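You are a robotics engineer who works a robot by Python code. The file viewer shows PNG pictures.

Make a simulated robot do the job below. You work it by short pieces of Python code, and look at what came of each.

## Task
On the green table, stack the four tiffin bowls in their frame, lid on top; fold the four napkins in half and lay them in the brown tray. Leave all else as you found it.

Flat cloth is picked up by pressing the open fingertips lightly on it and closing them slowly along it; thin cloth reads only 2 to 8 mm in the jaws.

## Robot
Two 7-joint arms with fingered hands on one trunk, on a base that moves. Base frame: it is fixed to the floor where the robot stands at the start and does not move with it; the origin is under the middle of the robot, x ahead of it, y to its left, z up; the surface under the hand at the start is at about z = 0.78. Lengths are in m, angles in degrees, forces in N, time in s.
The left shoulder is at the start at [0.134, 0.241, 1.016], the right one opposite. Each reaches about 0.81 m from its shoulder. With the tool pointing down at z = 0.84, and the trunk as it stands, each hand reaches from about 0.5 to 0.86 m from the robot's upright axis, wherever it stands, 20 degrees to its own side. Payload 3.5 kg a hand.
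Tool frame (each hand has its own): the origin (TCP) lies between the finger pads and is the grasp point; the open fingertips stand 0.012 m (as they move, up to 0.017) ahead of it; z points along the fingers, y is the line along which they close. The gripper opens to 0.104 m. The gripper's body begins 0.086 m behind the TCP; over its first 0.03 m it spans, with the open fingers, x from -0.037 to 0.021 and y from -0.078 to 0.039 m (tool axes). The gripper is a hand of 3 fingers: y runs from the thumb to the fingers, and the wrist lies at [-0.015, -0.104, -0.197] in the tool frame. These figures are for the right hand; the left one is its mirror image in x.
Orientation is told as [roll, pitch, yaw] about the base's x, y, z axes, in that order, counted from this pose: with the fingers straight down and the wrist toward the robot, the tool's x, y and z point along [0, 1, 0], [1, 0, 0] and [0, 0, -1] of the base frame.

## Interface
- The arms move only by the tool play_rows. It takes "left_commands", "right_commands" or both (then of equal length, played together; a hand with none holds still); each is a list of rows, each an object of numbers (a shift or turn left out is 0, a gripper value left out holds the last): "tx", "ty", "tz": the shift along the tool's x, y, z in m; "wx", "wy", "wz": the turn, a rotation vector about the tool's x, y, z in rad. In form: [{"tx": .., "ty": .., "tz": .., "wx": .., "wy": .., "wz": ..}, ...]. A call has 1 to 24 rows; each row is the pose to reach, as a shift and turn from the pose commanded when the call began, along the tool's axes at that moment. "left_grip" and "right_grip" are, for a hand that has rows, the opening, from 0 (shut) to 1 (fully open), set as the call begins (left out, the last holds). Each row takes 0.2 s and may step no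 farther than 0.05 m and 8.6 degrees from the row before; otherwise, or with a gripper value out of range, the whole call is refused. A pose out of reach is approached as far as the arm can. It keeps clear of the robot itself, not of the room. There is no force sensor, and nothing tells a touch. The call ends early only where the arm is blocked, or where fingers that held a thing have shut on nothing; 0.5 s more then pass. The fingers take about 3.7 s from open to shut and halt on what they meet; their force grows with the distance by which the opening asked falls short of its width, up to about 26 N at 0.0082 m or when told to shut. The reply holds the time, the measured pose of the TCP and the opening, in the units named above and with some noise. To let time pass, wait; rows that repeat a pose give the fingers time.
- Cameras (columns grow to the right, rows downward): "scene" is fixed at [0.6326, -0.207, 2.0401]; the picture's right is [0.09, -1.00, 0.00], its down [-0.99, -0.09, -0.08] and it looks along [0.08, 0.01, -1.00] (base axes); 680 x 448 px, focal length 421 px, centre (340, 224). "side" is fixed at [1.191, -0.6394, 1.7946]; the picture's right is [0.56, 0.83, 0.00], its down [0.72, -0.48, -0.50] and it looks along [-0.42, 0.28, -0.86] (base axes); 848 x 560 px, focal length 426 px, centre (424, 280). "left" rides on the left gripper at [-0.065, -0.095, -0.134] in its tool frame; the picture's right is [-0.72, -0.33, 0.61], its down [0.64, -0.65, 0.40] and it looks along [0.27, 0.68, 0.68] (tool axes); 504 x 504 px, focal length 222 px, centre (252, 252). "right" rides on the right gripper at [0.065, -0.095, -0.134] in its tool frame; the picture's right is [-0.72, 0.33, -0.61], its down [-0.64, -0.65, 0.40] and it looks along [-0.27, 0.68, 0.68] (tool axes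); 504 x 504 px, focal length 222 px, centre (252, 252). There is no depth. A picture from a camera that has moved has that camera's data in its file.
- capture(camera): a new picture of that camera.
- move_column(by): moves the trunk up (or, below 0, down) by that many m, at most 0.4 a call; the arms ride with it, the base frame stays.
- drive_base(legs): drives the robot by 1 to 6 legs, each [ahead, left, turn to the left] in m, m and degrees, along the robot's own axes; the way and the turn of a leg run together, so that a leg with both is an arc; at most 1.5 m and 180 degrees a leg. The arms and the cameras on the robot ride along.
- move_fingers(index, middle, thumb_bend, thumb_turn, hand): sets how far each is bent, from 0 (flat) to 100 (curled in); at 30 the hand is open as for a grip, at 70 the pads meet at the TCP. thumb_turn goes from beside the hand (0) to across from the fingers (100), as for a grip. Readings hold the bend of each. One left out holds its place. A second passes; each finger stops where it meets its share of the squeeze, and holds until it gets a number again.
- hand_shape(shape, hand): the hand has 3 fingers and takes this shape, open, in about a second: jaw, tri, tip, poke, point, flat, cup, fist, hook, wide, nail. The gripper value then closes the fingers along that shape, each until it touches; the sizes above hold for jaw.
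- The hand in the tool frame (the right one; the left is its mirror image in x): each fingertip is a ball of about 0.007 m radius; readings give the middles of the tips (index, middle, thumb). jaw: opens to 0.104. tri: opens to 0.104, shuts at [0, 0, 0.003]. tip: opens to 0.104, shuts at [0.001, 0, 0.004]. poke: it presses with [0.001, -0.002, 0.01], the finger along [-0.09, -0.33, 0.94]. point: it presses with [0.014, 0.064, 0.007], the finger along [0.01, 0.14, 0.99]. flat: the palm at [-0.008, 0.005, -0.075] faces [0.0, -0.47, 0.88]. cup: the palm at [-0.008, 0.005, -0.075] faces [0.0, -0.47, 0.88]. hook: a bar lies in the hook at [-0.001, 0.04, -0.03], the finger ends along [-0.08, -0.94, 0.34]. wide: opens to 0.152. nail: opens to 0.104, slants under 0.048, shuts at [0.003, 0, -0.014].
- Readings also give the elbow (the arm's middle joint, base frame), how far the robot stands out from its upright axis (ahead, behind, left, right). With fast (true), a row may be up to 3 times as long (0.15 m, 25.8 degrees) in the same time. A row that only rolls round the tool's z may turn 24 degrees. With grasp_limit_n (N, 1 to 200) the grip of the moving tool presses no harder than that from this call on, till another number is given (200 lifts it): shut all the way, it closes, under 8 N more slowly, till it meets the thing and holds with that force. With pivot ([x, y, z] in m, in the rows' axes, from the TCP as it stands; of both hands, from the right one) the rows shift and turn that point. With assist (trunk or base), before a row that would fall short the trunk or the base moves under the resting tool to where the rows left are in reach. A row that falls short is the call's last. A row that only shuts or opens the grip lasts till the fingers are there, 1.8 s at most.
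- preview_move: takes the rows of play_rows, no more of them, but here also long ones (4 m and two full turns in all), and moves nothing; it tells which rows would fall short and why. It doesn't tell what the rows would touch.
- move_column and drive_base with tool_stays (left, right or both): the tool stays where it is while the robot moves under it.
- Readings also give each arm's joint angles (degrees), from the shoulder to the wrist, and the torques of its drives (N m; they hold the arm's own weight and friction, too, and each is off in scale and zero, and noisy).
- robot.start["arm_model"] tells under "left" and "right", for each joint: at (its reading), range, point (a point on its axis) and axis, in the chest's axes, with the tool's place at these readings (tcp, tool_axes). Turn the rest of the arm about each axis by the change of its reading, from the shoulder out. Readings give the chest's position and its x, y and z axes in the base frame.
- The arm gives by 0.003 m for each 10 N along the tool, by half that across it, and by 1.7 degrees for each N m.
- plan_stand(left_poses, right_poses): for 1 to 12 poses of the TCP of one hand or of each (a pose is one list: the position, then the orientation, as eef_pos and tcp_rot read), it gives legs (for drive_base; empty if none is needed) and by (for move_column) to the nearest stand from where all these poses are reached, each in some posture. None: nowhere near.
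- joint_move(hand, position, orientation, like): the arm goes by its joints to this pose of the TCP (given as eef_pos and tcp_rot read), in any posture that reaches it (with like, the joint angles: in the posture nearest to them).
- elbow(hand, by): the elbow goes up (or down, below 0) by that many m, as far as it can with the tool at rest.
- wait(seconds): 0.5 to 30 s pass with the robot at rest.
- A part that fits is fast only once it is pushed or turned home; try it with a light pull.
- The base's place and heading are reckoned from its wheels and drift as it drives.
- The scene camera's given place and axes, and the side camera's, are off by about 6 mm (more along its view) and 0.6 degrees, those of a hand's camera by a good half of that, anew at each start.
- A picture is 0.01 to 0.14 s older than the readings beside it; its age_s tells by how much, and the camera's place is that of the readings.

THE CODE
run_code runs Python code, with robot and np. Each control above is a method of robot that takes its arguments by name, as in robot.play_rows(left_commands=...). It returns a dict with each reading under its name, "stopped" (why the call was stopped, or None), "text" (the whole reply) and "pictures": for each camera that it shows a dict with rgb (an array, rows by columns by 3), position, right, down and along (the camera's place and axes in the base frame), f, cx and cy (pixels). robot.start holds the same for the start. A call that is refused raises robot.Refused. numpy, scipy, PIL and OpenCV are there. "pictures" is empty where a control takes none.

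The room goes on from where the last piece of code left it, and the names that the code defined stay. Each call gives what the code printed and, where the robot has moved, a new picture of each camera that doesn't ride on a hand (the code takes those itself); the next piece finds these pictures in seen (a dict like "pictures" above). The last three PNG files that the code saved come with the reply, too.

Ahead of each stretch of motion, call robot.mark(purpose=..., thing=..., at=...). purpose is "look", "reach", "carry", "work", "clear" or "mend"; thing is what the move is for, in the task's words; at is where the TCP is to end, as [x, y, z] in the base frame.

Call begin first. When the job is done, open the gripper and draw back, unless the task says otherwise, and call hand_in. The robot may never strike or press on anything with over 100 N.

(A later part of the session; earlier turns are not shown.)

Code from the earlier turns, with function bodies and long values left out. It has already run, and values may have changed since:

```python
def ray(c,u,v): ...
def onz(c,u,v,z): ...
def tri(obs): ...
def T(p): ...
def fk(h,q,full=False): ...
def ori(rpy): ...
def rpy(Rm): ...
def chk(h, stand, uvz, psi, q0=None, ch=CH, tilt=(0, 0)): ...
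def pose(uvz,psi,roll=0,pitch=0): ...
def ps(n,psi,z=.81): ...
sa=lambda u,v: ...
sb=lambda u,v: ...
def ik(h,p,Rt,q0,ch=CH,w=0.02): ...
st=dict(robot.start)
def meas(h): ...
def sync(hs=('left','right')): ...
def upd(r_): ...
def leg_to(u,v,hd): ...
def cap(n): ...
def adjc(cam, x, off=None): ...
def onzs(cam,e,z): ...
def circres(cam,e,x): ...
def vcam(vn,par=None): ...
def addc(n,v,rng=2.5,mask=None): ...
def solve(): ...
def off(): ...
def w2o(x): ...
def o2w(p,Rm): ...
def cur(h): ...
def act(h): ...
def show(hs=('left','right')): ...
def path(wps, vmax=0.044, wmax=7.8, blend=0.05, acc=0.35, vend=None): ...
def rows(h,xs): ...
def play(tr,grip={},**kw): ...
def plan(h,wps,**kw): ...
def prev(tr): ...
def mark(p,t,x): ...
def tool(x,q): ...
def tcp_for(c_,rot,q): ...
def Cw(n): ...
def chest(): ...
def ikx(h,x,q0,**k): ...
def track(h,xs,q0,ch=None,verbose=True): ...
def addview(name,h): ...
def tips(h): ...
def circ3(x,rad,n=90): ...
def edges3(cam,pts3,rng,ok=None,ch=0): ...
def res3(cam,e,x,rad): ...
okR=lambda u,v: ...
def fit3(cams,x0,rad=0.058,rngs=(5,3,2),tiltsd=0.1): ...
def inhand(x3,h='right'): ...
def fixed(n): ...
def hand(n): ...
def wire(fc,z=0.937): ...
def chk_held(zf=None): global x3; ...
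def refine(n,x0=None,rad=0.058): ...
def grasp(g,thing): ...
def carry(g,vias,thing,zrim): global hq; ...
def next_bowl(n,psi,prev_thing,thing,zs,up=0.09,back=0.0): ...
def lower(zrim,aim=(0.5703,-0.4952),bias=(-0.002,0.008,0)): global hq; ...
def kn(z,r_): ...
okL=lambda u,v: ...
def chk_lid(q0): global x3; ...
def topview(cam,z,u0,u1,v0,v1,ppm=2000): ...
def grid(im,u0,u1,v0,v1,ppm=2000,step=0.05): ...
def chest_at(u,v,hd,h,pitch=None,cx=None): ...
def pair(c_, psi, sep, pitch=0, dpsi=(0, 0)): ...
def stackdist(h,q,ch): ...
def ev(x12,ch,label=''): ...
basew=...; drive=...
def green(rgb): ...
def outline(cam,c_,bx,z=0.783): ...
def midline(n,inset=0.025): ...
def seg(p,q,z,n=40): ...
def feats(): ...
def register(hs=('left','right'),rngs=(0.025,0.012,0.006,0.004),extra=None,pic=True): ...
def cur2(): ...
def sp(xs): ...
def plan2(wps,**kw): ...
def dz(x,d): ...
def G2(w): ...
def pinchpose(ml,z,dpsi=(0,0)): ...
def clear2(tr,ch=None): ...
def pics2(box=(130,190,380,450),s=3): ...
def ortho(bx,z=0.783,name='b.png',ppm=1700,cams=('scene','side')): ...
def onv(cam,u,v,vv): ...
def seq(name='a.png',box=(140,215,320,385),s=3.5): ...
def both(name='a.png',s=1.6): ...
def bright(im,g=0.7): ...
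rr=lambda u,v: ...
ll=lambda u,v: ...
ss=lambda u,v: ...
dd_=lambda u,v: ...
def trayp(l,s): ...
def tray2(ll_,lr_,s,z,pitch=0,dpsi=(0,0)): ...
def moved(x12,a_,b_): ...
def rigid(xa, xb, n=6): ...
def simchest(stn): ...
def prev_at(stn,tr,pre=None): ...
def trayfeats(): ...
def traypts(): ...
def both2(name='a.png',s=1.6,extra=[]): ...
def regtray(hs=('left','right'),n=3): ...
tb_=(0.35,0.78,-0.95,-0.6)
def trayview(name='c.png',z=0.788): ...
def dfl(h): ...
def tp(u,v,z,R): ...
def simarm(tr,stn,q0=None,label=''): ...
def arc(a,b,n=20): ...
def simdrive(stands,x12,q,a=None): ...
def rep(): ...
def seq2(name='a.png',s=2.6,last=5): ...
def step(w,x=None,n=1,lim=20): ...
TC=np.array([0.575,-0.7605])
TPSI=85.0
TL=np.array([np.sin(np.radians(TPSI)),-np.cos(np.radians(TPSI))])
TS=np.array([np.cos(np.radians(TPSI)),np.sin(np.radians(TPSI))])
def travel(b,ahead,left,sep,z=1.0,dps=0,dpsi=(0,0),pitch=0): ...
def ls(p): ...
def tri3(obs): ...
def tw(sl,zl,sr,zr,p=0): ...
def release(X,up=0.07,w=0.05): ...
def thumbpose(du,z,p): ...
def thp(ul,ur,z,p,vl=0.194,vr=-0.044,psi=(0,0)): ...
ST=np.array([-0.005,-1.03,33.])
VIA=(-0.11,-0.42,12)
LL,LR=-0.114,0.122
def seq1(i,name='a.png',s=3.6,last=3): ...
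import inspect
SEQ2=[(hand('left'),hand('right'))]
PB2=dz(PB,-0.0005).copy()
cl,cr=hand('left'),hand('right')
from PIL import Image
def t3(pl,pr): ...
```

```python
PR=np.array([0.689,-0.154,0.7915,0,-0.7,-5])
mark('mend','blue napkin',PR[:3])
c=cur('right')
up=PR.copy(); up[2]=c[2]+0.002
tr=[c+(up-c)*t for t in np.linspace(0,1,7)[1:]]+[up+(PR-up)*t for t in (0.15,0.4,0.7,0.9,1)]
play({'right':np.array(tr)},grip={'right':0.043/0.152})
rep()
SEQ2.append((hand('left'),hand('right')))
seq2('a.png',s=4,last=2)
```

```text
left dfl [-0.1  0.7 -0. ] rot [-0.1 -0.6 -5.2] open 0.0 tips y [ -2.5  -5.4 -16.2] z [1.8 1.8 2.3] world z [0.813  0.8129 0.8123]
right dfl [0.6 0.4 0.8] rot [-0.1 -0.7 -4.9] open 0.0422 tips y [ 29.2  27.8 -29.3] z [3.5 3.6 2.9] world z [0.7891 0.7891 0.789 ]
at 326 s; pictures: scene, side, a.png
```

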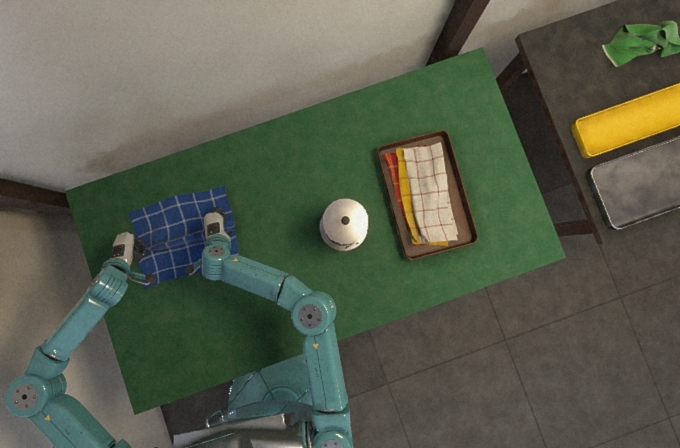

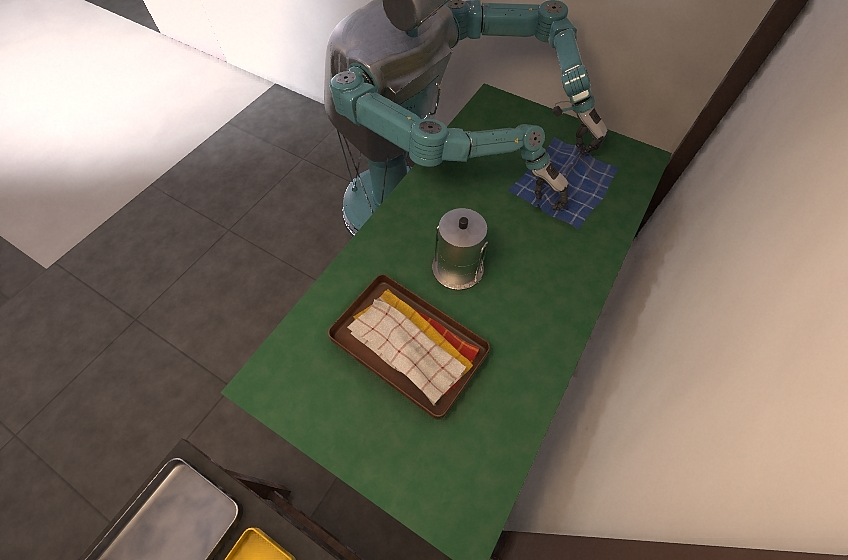

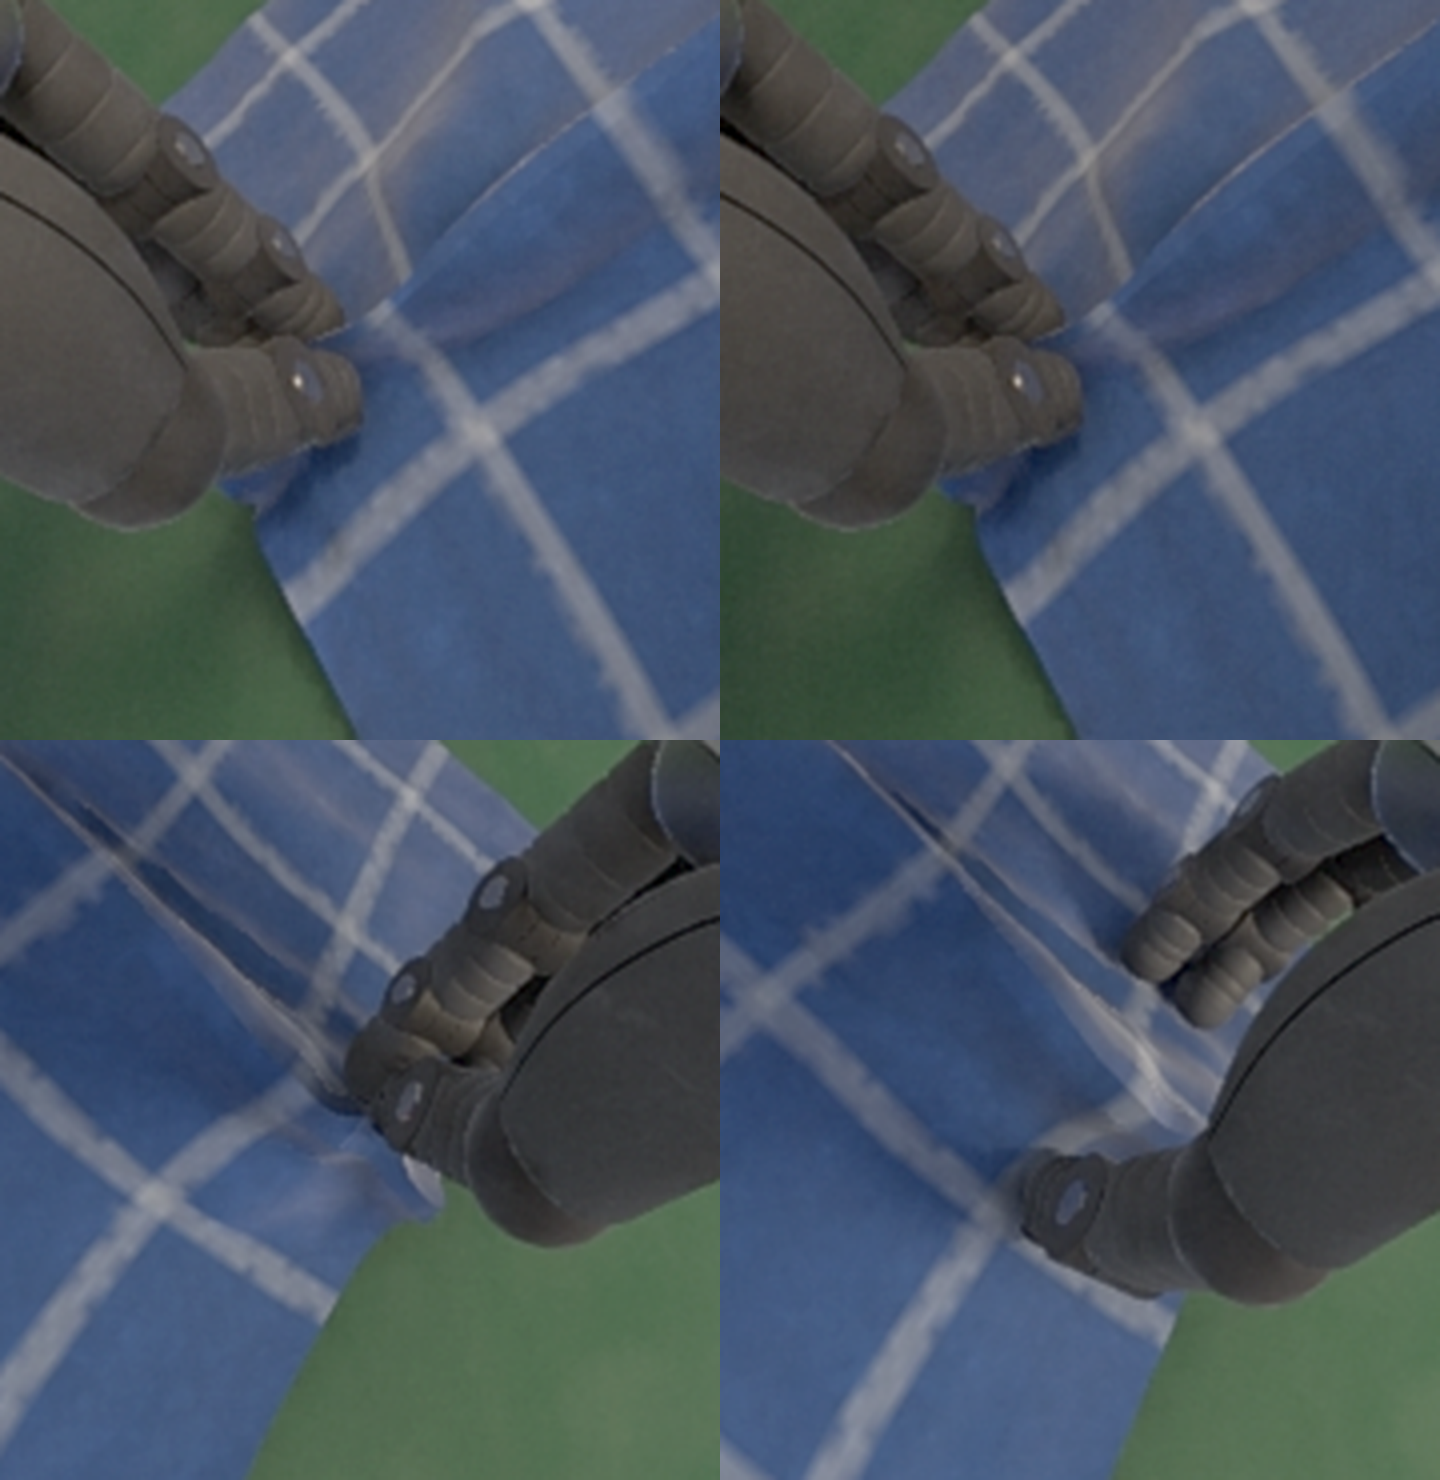

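```python
play({'right':np.array([PR,PR,PR])},grip={'right':0},grasp_limit_n=20)
rep()
SEQ2.append((hand('left'),hand('right')))
seq2('a.png',s=4,last=2)
```

```text
left dfl [-0.1  0.8 -0.1] rot [-0.1 -0.6 -5.2] open 0.0 tips y [ -2.5  -5.4 -16.2] z [1.8 1.8 2.3] world z [0.8129 0.8128 0.8122]
right dfl [0.1 0.7 0.4] rot [-0.1 -0.6 -4.9] open 0.0 tips y [ -0.2  -3.  -14.3] z [3.1 1.5 2.1] world z [0.7888 0.7904 0.7896]
at 329 s; pictures: scene, side, a.png
```

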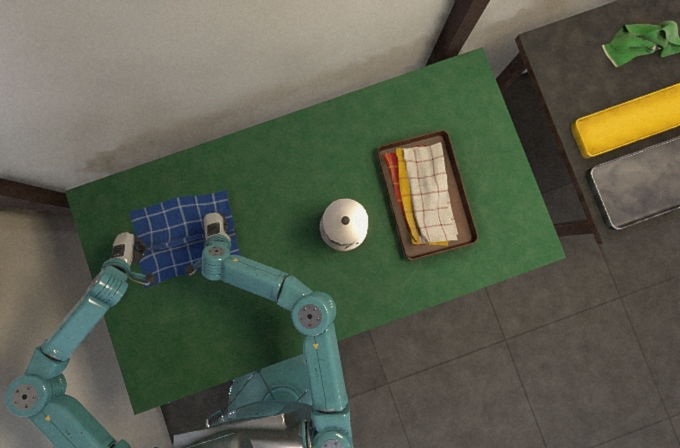

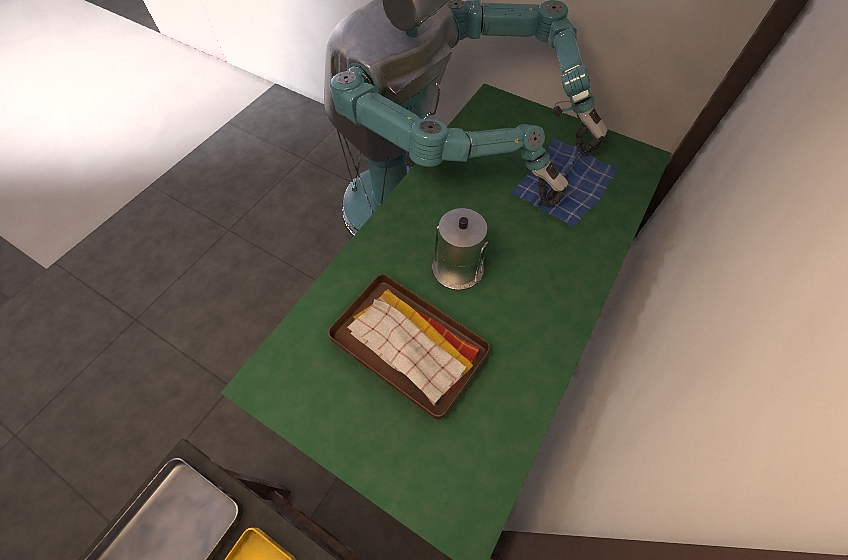

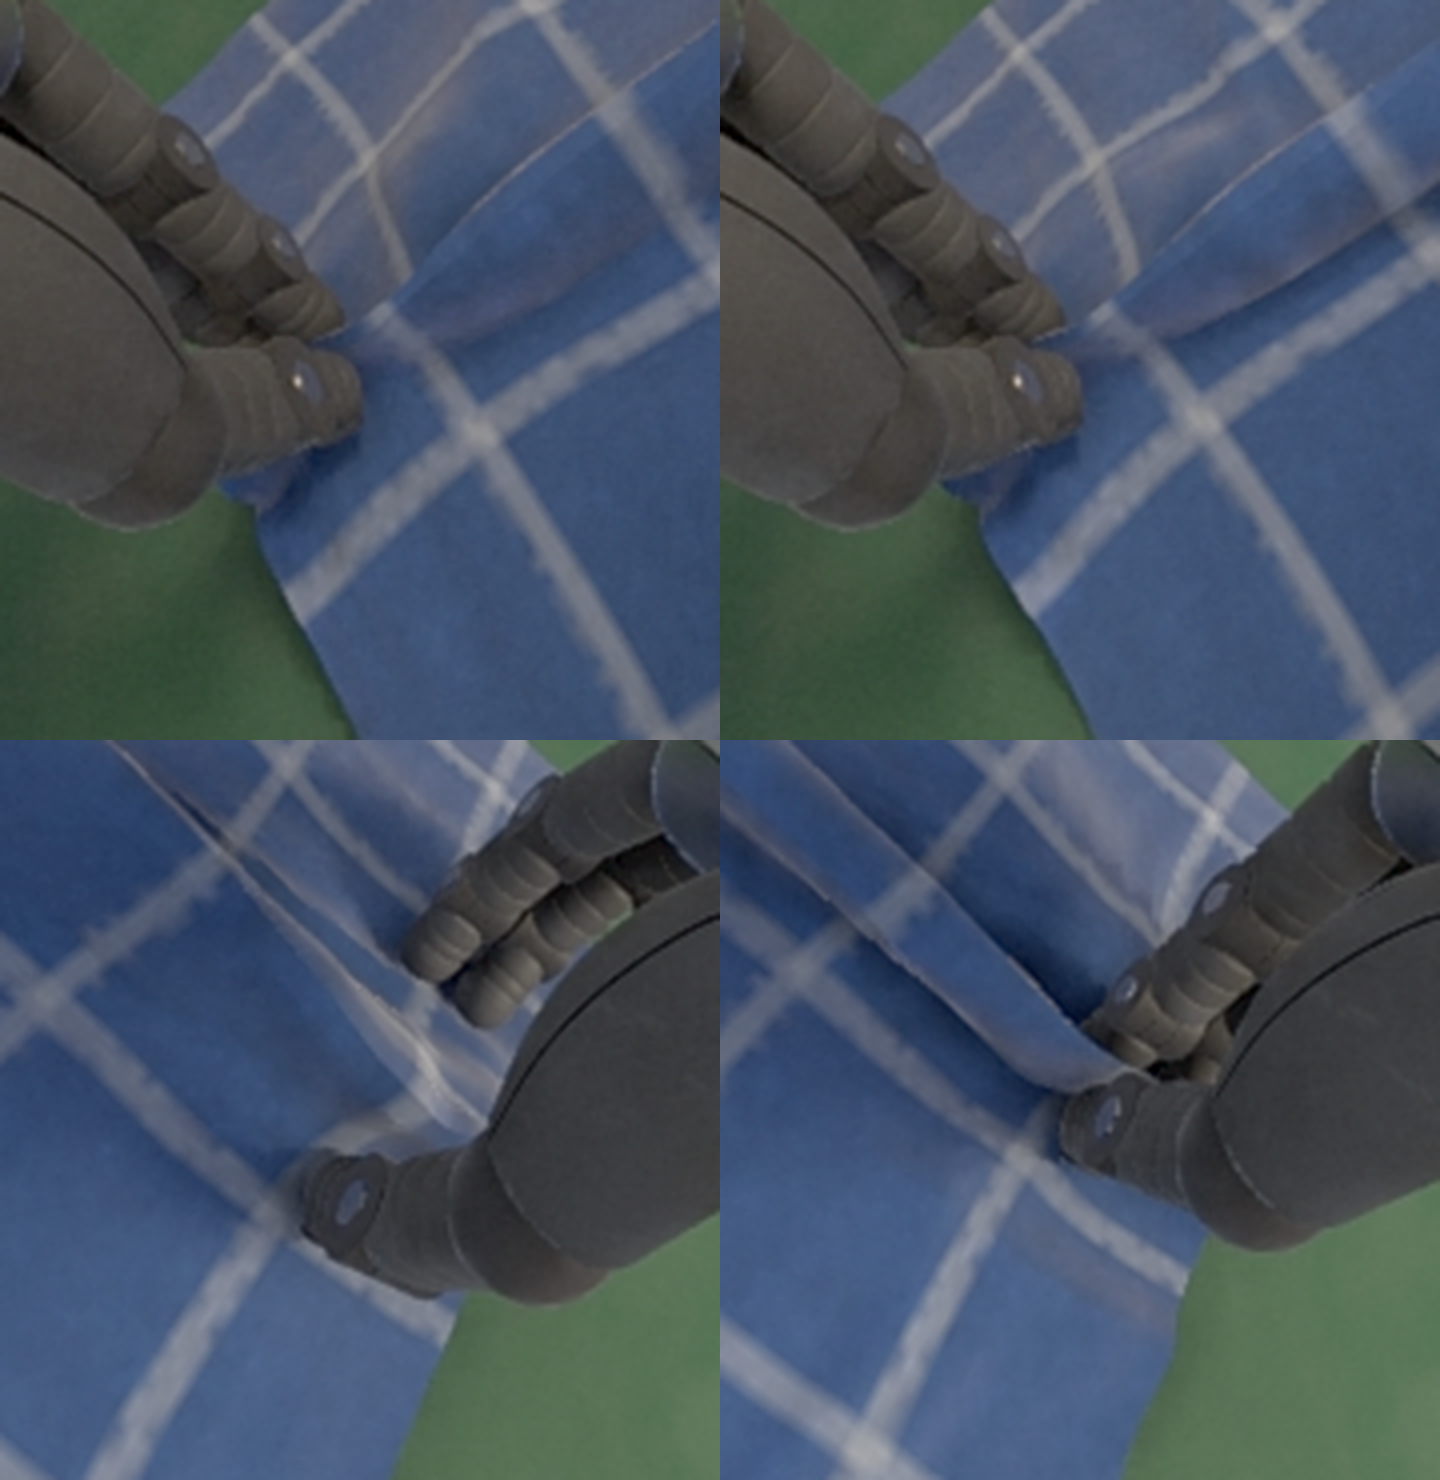

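```python
c2=cur2(); SEP=np.linalg.norm(c2[:2]-c2[6:8]); print(SEP, basew(), VIA, ST)
TP=travel(basew(),0.505,0.045,SEP,z=1.01,dps=-1); print(TP.round(3))
m0=c2.copy(); m0[2]=0.835; m0[8]=0.83
mid=c2+(TP-c2)*0.35; mid[2]=mid[8]=0.93
trL=plan2([m0,mid,TP],vmax=0.025,blend=0.05); print(len(trL)); print(np.linalg.norm(trL[:,:3]-trL[:,6:9],axis=1).round(4))
q=simarm(trL,None)
simdrive([VIA,ST],TP,q)
```

```text
0.23124878378058536 [-0.0056 -0.034  -8.9859] (-0.11, -0.42, 12) [-0.005 -1.03  33.   ]
[ 0.52   0.045  1.01   0.     0.    -9.986  0.48  -0.182  1.01   0.     0.    -9.986]
16
[0.2322 0.2318 0.2314 0.2313 0.2312 0.2312 0.2311 0.2311 0.2311 0.2311 0.2311 0.2311 0.2312 0.2312 0.2312 0.2312]
 left q [136.  46. -81. 121.  86. -95.  74.] err 0.0 marg [34. 64. 52. 23. 78. 20. 98.] stack 0.413 elbow [0.423 0.335 1.128] vmax 0.336
 right q [140.  28. -86. 115.  87. -94.  87.] err 0.0 marg [30. 31. 46. 29. 77. 21. 85.] stack 0.105 elbow [ 0.325 -0.456  1.166] vmax -0.366
 drive left stack 0.132 elbow vmax 0.335
 drive right stack 0.060 elbow vmax -0.456
 base umax -0.005 cloth line to stack axis 0.167
at 329 s; pictures: none, as the robot has not moved
```

```python
mark('work','blue napkin',TP[6:9])
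r=play(sp(trL)); rep()
cl,cr=hand('left'),hand('right')
Image.fromarray(np.hstack([np.array(Image.fromarray(bright(c['rgb'],0.7).astype(np.uint8)).resize((756,756),Image.LANCZOS)) for c in (cl,cr)])).save('a.png')
print(cur2().round(3))
```

```text
left dfl [ 0.6  0.9 -0.3] rot [  0.    0.1 -10.1] open 0.0 tips y [ -2.5  -5.4 -16.2] z [1.8 1.8 2.3] world z [1.0079 1.0079 1.0074]
right dfl [0.1 1.1 0.4] rot [ 0.1 -0.1 -9.9] open 0.0 tips y [ -0.2  -3.2 -13. ] z [3.1 2.7 2.7] world z [1.0073 1.0077 1.0077]
[ 0.52   0.045  1.01   0.     0.    -9.986  0.48  -0.182  1.01   0.     0.    -9.986]
at 334 s; pictures: scene, side, a.png
```

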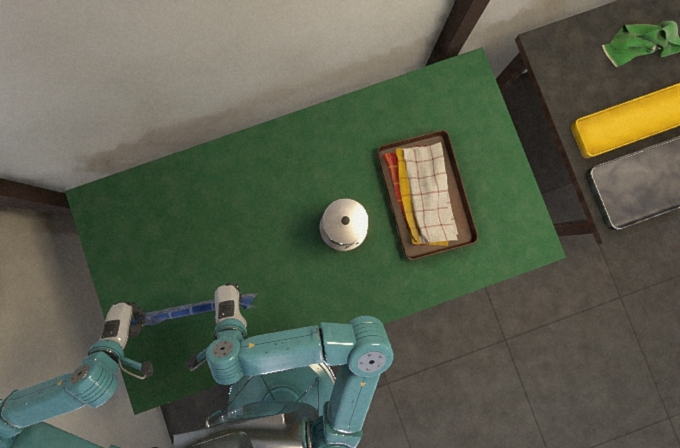

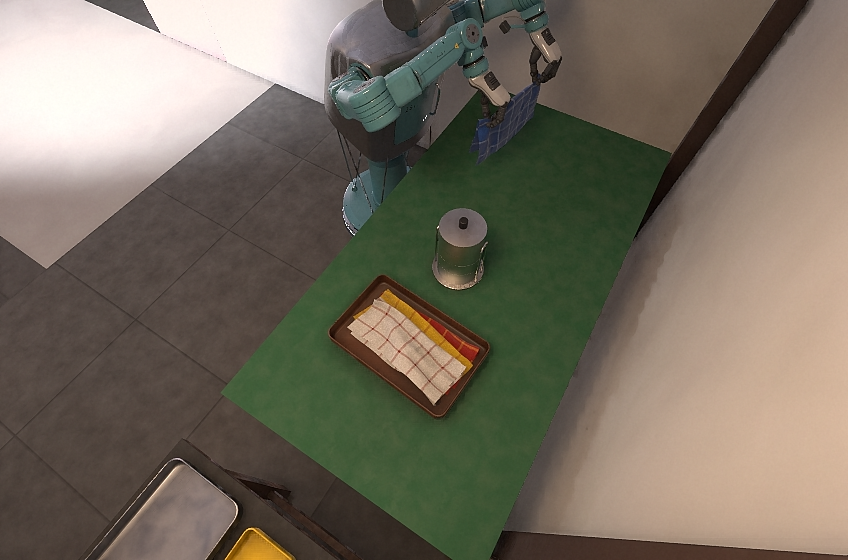

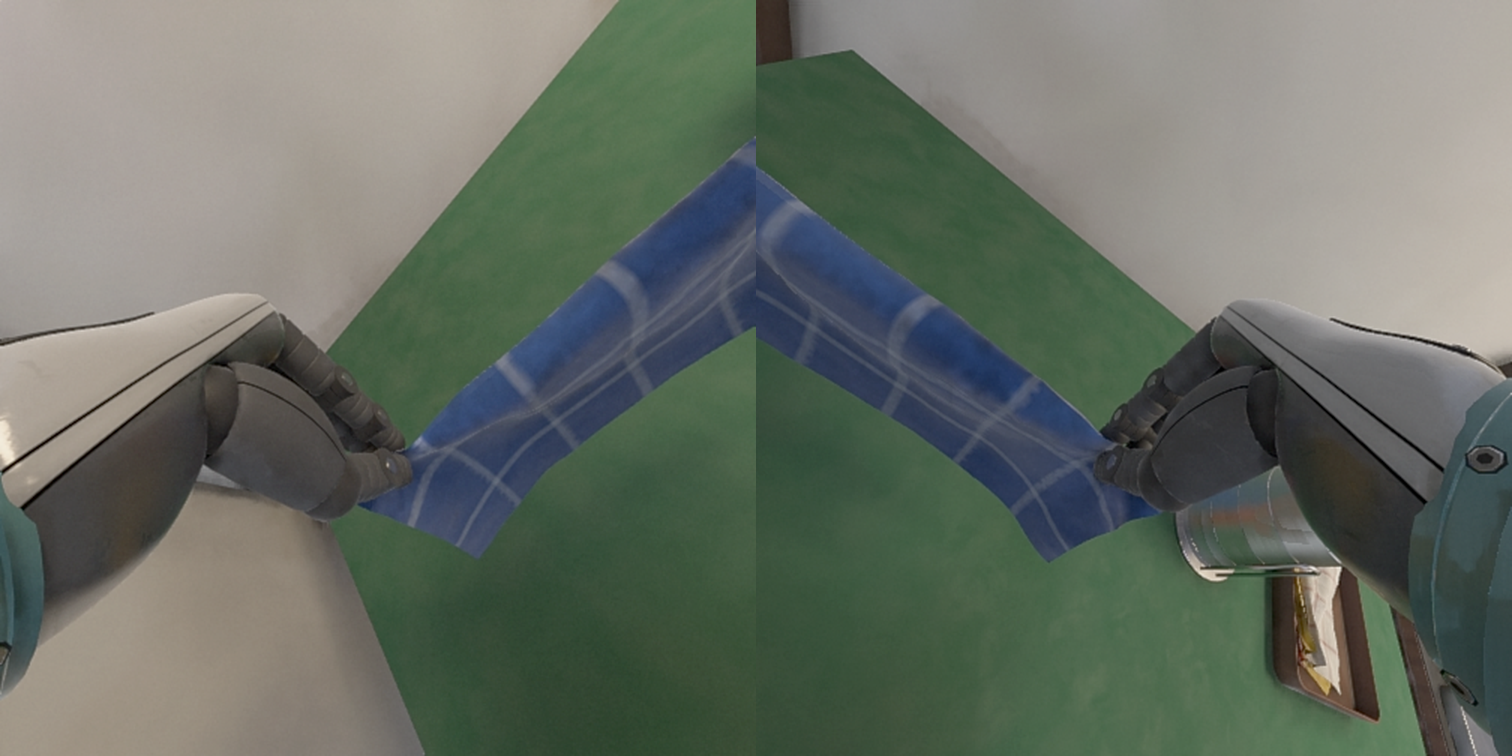

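```python
sd_=fixed('side'); im=np.mean([sd_['rgb']]+[cap('side')['rgb'] for i in range(3)],0)
Image.fromarray(bright(im,0.7).astype(np.uint8)).crop((450,50,580,180)).resize((1040,1040),Image.LANCZOS).save('b.png')
q={h:st[h+'_joint angles'] for h in ('left','right')}
simdrive([VIA,ST],cur2(),q)
mark('carry','blue napkin',moved(cur2(),basew(),np.array(ST,float))[6:9])
r=drive([VIA,ST]); print(r.get('stopped')); rep()
register(pic=False,rngs=(0.035,0.03,0.025,0.02,0.012))
regtray(hs=('right',),n=3); regtray(hs=('right',),n=3)
print(basew(),cur2().round(3))
both2('a.png')
```

```text
drive left stack 0.133 elbow vmax 0.335
 drive right stack 0.061 elbow vmax -0.456
 base umax -0.005 cloth line to stack axis 0.167
legs [[-0.115, -0.385, 20.986], [-0.137, -0.607, 21.0]] base [-0.0155 -1.0127 31.6001]
None
left dfl [0. 0. 0.] rot [ 0.1  0.1 30.5] open 0.0 tips y [ -1.5  -5.4 -16.2] z [2.3 1.8 2.3] world z [1.0072 1.0077 1.0072]
right dfl [0. 0. 0.] rot [ 0.1  0.  30.7] open 0.0 tips y [ -0.2  -3.1 -13. ] z [3.1 3.3 2.7] world z [1.0068 1.0066 1.0072]
offset [-0.0212 -0.0097  0.0184] change [ 0.0033 -0.011   0.009 ] n 94 med 0.5977143847499956 sd mm [0.3653 0.4196 1.1054]
offset [-0.024  -0.0129  0.0177] change [-0.0028 -0.0032 -0.0007] n 104 med 2.3023237310683573 sd mm [1.1652 0.4335 1.8076]
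offset [-0.0241 -0.013   0.0177] change [-0.0001 -0.0001 -0.    ] n 103 med 2.3209302630525803 sd mm [1.1651 0.4348 1.8114]
[-0.0168 -1.0299 32.0761] [ 0.327 -0.624  1.01   0.1    0.1   31.013  0.447 -0.822  1.01   0.1    0.    31.213]
at 341 s; pictures: scene, side, b.png, a.png
```

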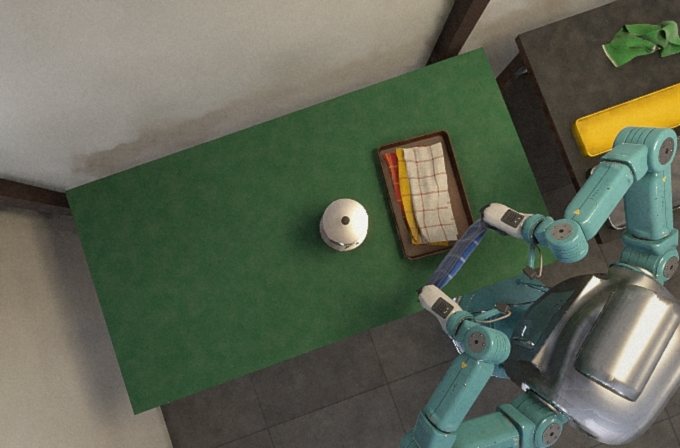

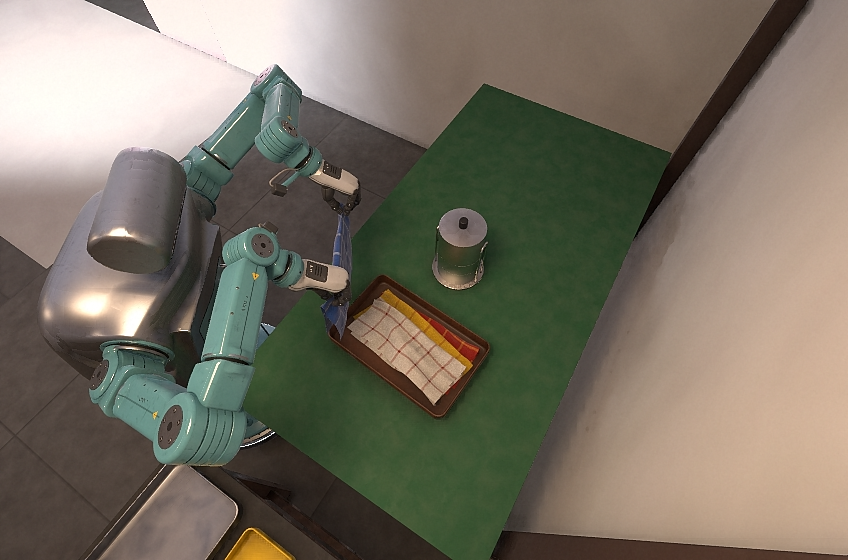

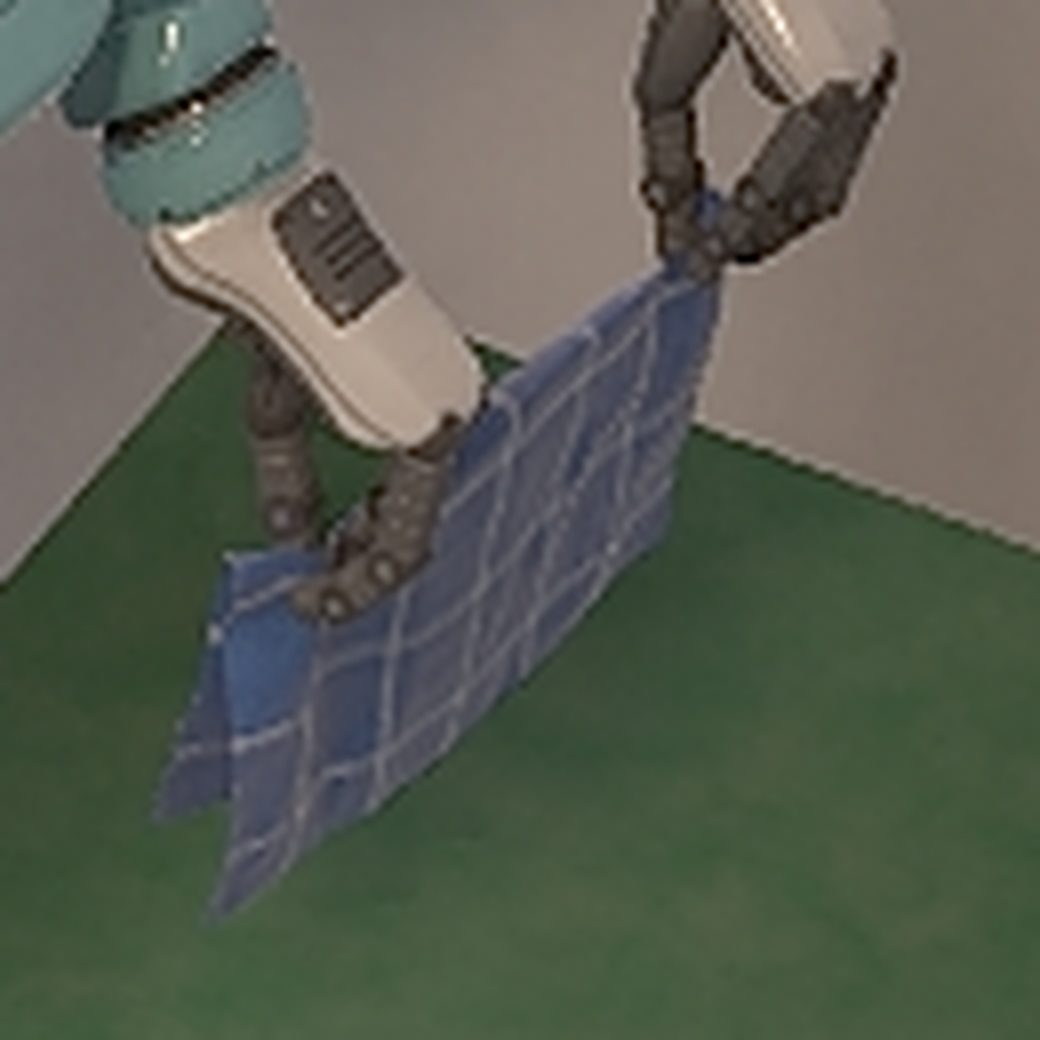

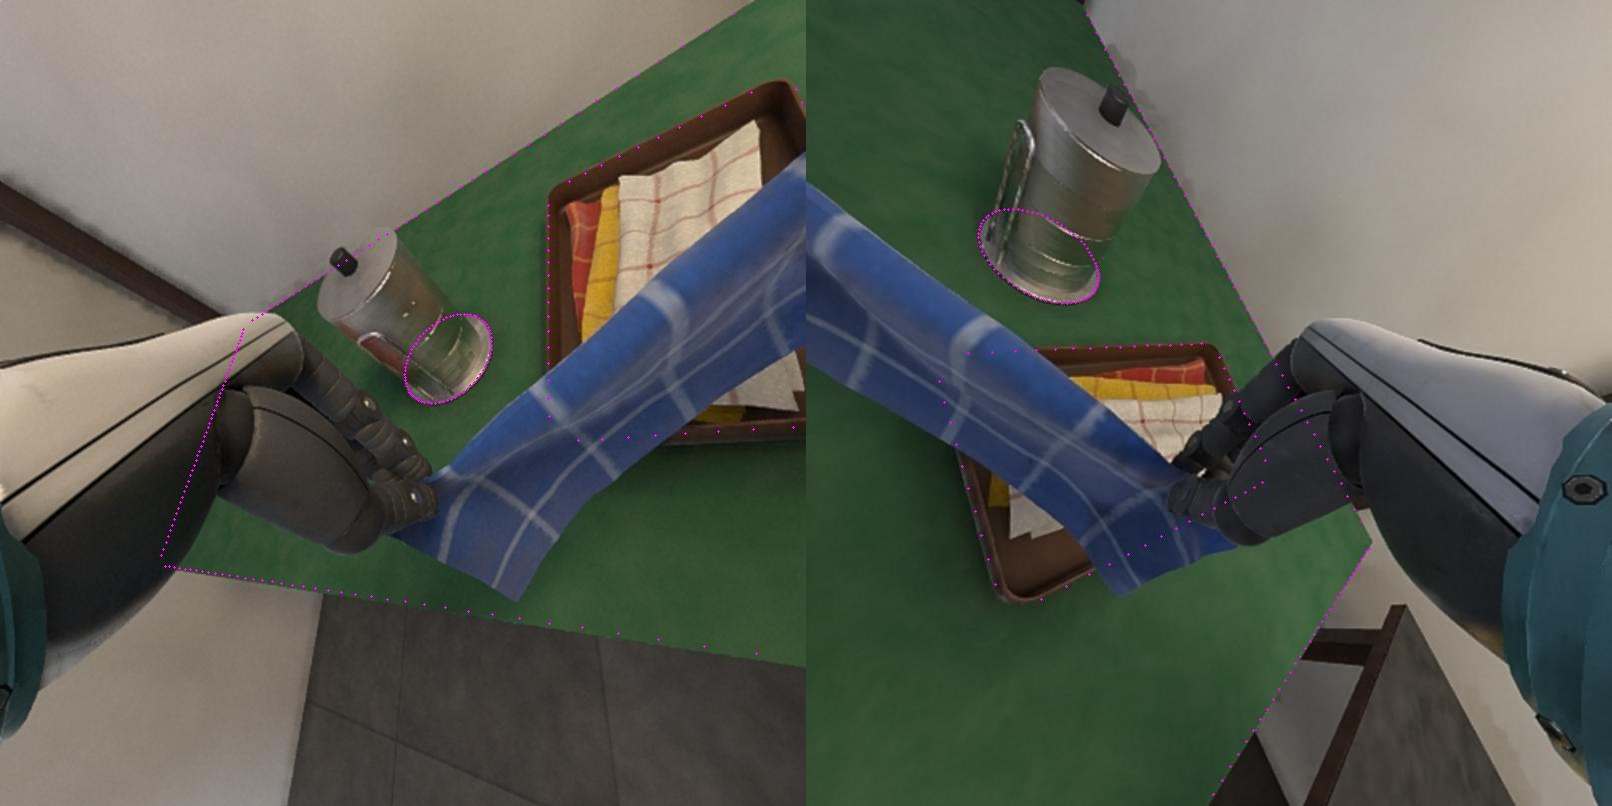

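```python
register(pic=False,rngs=(0.02,0.012,0.006))
print(basew(),cur2().round(3))
print(TC,TPSI,TL,TS,LL,LR)
sd_=fixed('side'); im=np.mean([sd_['rgb']]+[cap('side')['rgb'] for i in range(3)],0)
Image.fromarray(bright(im,0.7).astype(np.uint8)).crop((280,190,440,360)).resize((1120,1190),Image.LANCZOS).save('b.png')
sc_=fixed('scene'); im=np.mean([sc_['rgb']]+[cap('scene')['rgb'] for i in range(3)],0)
Image.fromarray(bright(im,0.7).astype(np.uint8)).crop((390,180,530,320)).resize((1120,1120),Image.LANCZOS).save('c.png')
both2('a.png',s=2)
```

```text
offset [-0.0213 -0.0096  0.0184] change [0.0028 0.0033 0.0008] n 97 med 0.5440832346233483 sd mm [0.3599 0.4175 1.0768]
[-0.0124 -1.0284 32.12  ] [ 0.331 -0.622  1.01   0.1    0.1   31.057  0.451 -0.82   1.01   0.1    0.    31.257]
[ 0.575  -0.7605] 85.0 [ 0.9962 -0.0872] [0.0872 0.9962] -0.114 0.122
at 341 s; pictures: b.png, c.png
```

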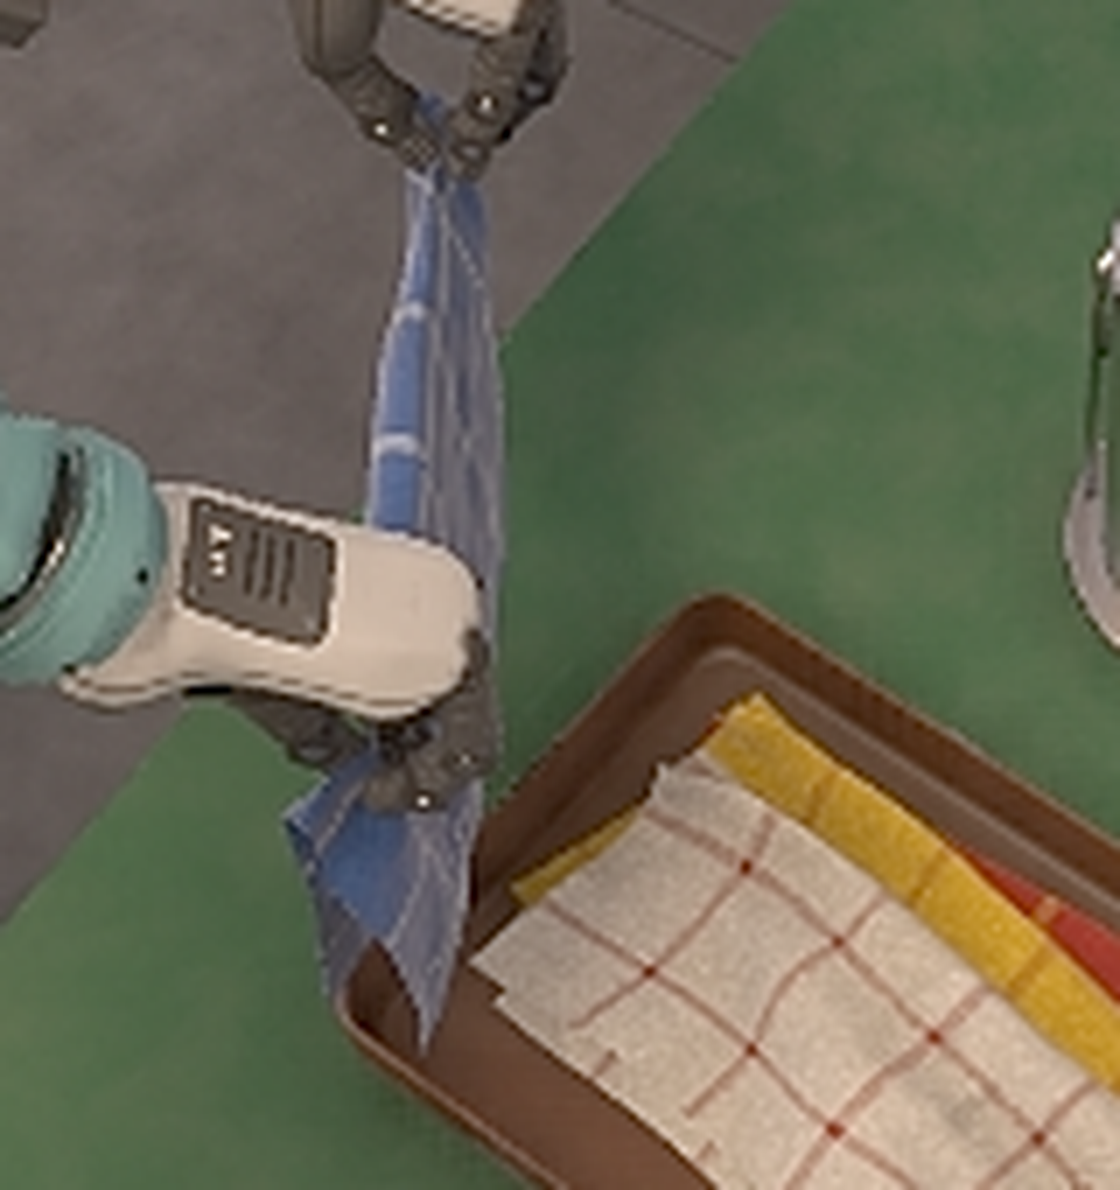

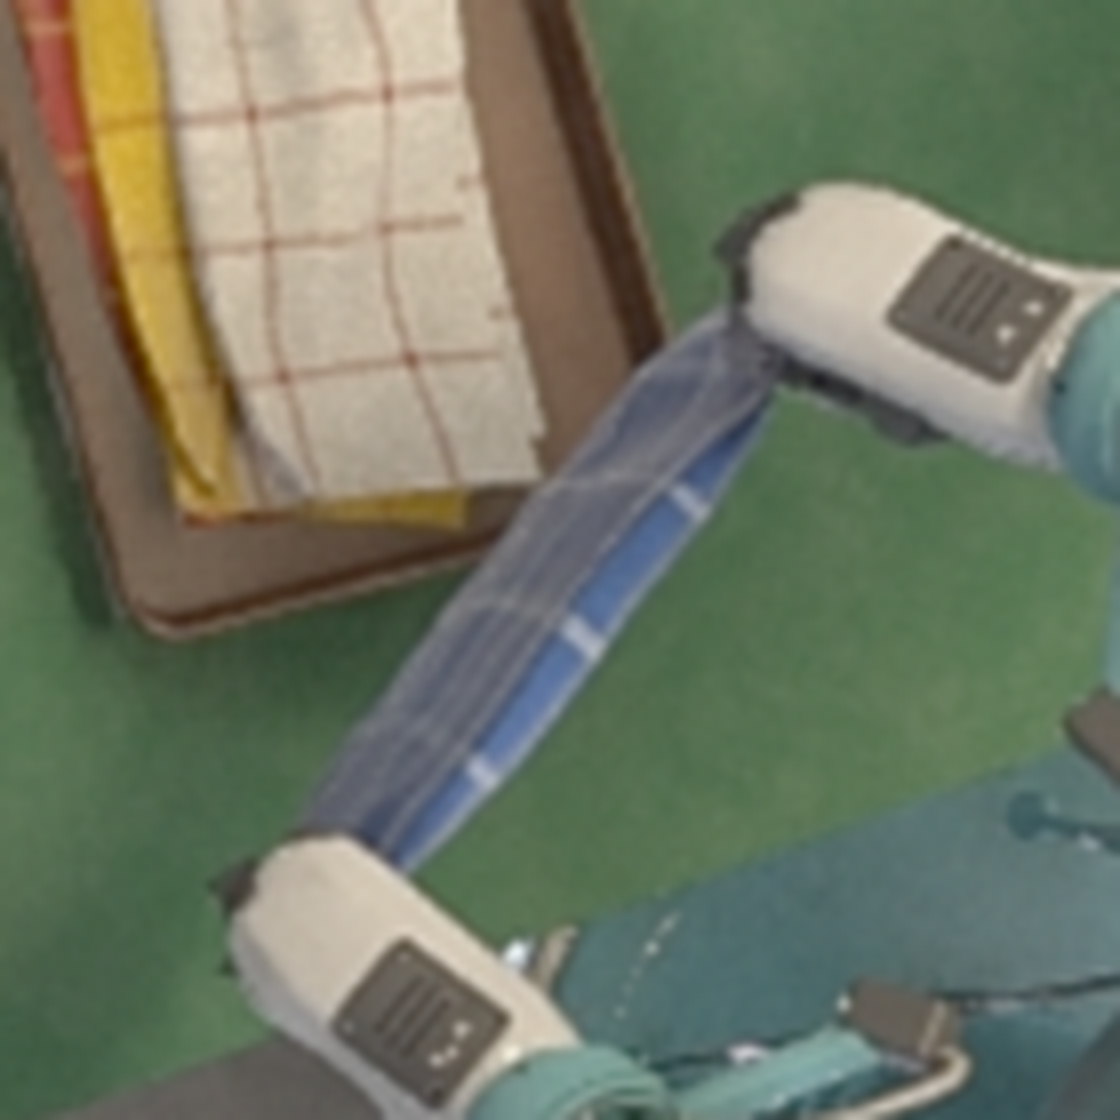

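```python
def rayT(cm,u,v):
    o,d=ray(cm,u,v); o1=T(o); return o1,(T(o+d)-o1)
def inhand(o,d,x12):
    c_=(x12[:2]+x12[6:8])/2; e=(x12[6:8]-x12[:2]); e/=np.linalg.norm(e); n=np.array([-e[1],e[0]])
    M=np.array([[*e,0],[*n,0],[0,0,1]]); return M@(o-np.r_[c_,x12[2]]),M@d
def meet(rs):
    A=np.zeros((3,3)); b=np.zeros(3)
    for o,d in rs:
        d=d/np.linalg.norm(d); P=np.eye(3)-np.outer(d,d); A+=P; b+=P@o
    p=np.linalg.solve(A,b); return p.round(4),[round(np.linalg.norm(np.cross(p-o,d/np.linalg.norm(d)))*1000,1) for o,d in rs]
cl,cr=hand('left'),hand('right'); X2=cur2(); X1=TP
s1=lambda x,y: inhand(*rayT(sd_,450+x/8,50+y/8),X1)
s2=lambda x,y: inhand(*rayT(sd_,280+x/7,190+y/7),X2)
print('near right',meet([s1(158,822),s2(330,1010),inhand(*rayT(cr,(1122-806)/1.6,597/1.6),X2)]))
print('far right',meet([s1(210,925),s2(425,1055)]))
print('fold right',meet([s1(228,555),s2(287,820)]))
for nm,rr in dict(nearleft=inhand(*rayT(cl,517/1.6,601/1.6),X2),farleft=s1(668,530),foldleft=s1(712,190)).items():
    o,d=rr; print(nm,[(o+d*(n-o[1])/d[1]).round(3) for n in (-0.03,-0.02,-0.01,0,0.01)])
print(SEP/2)
ortho(tb_,z=0.8135,name='b.png')
```

```text
near right (array([ 0.1515, -0.037 , -0.101 ]), [np.float64(3.0), np.float64(3.5), np.float64(0.5)])
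far right (array([ 0.152 , -0.0112, -0.1346]), [np.float64(5.1), np.float64(5.1)])
fold right (array([ 0.1402, -0.029 ,  0.0131]), [np.float64(2.6), np.float64(2.6)])
nearleft [array([-0.17 , -0.03 , -0.205]), array([-0.189, -0.02 , -0.257]), array([-0.207, -0.01 , -0.309]), array([-0.226,  0.   , -0.361]), array([-0.244,  0.01 , -0.413])]
farleft [array([-0.203, -0.03 , -0.188]), array([-0.181, -0.02 , -0.169]), array([-0.159, -0.01 , -0.15 ]), array([-0.137,  0.   , -0.131]), array([-0.115,  0.01 , -0.112])]
foldleft [array([-0.163, -0.03 , -0.011]), array([-0.142, -0.02 ,  0.005]), array([-0.12, -0.01,  0.02]), array([-0.099,  0.   ,  0.036]), array([-0.078,  0.01 ,  0.051])]
0.11562439189029268
at 341 s; pictures: b.png
```

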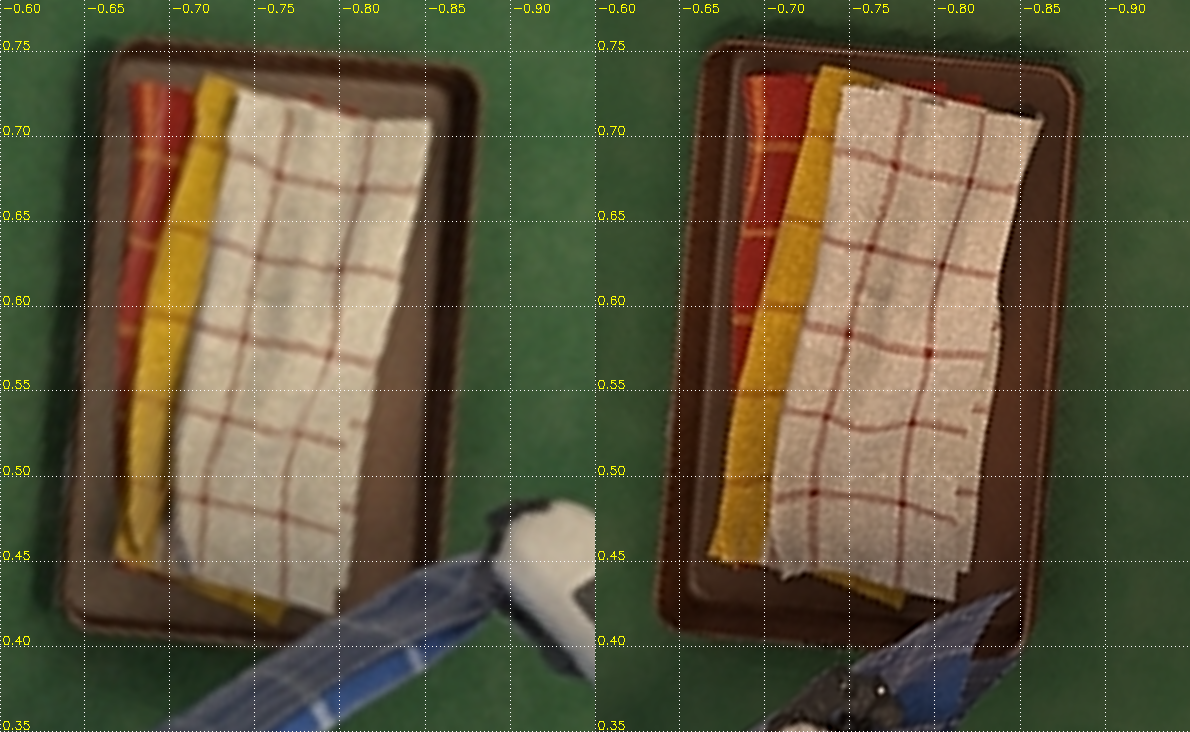

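```python
regtray(hs=('left','right'),n=2); print(basew())
LL,LR=-SEP/2-0.001,SEP/2-0.001
W0=tw(-0.06,0.972,-0.07,0.972)
trS=plan2(list(rigid(cur2(),W0)),vmax=0.03); print(len(trS))
q=simarm(trS,None)
trD=path([W0,tw(-0.06,.94,-0.072,.936),tw(-0.048,.918,-0.062,.916),tw(-0.033,.9,-0.05,.898),tw(0.003,.865,-0.015,.862),tw(0.04,.835,0.028,.83)],vmax=0.015)
q=simarm(trD,None,q)
```

```text
offset [-0.0186 -0.0153  0.0204] change [ 0.0027 -0.0056  0.002 ] n 153 med 0.6006244070113028 sd mm [0.3665 0.2772 1.2066]
[-0.0113 -1.0356 32.234 ]
11
 left q [ 138.  -10.  -92.   78.   90. -112.  124.] err 0.0 marg [32. 13. 55. 23. 74.  3. 48.] stack 0.156 elbow [ 0.252 -0.681  1.157] vmax -0.474
 right q [120.  34. -79.  59. 106. -76. -26.] err 0.0 marg [29. 53. 60. 30. 58. 23. 88.] stack 0.240 elbow [ 0.537 -1.148  1.075] vmax -1.143
 left q [ 124.    3. -105.   90.   77.  -99.  127.] err 0.0 marg [33. 13. 42. 54. 75.  3. 43.] stack 0.129 elbow [ 0.249 -0.603  1.092] vmax -0.603
 right q [107.  16. -82.  39. 103. -62. -35.] err 0.0 marg [ 50.  39.  65.  37.  58.  39. 137.] stack 0.185 elbow [ 0.524 -1.051  1.012] vmax -1.051
at 341 s; pictures: none, as the robot has not moved
```

```python
mark('carry','blue napkin',W0[6:9])
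r=play(sp(trS)); rep()
regtray(hs=('left','right'),n=2); print(basew(), ls(cur('left')), ls(cur('right')))
both2('a.png')
sd_=fixed('side'); im=np.mean([sd_['rgb']]+[cap('side')['rgb'] for i in range(3)],0)
Image.fromarray(bright(im,0.7).astype(np.uint8)).crop((320,250,510,440)).resize((1140,1140),Image.LANCZOS).save('b.png')
```

```text
left dfl [ 0.5 -1.2  0.1] rot [ 0.1  0.2 74.9] open 0.0 tips y [ -1.5  -4.7 -15.2] z [2.3 1.4 2.2] world z [0.9698 0.9707 0.97  ]
right dfl [ 0.1 -0.8  0.3] rot [-0.2  0.1 84.9] open 0.0 tips y [ -0.2  -3.1 -13. ] z [3.1 3.3 2.2] world z [0.9692 0.969  0.9701]
offset [-0.0206 -0.0187  0.0252] change [-0.0019 -0.0034  0.0048] n 163 med 0.7712936875087054 sd mm [0.3488 0.2752 1.0007]
[-0.0117 -1.0409 32.5025] [-0.1181 -0.0625  0.972 ] [ 0.1131 -0.0714  0.972 ]
at 344 s; pictures: scene, side, a.png, b.png
```

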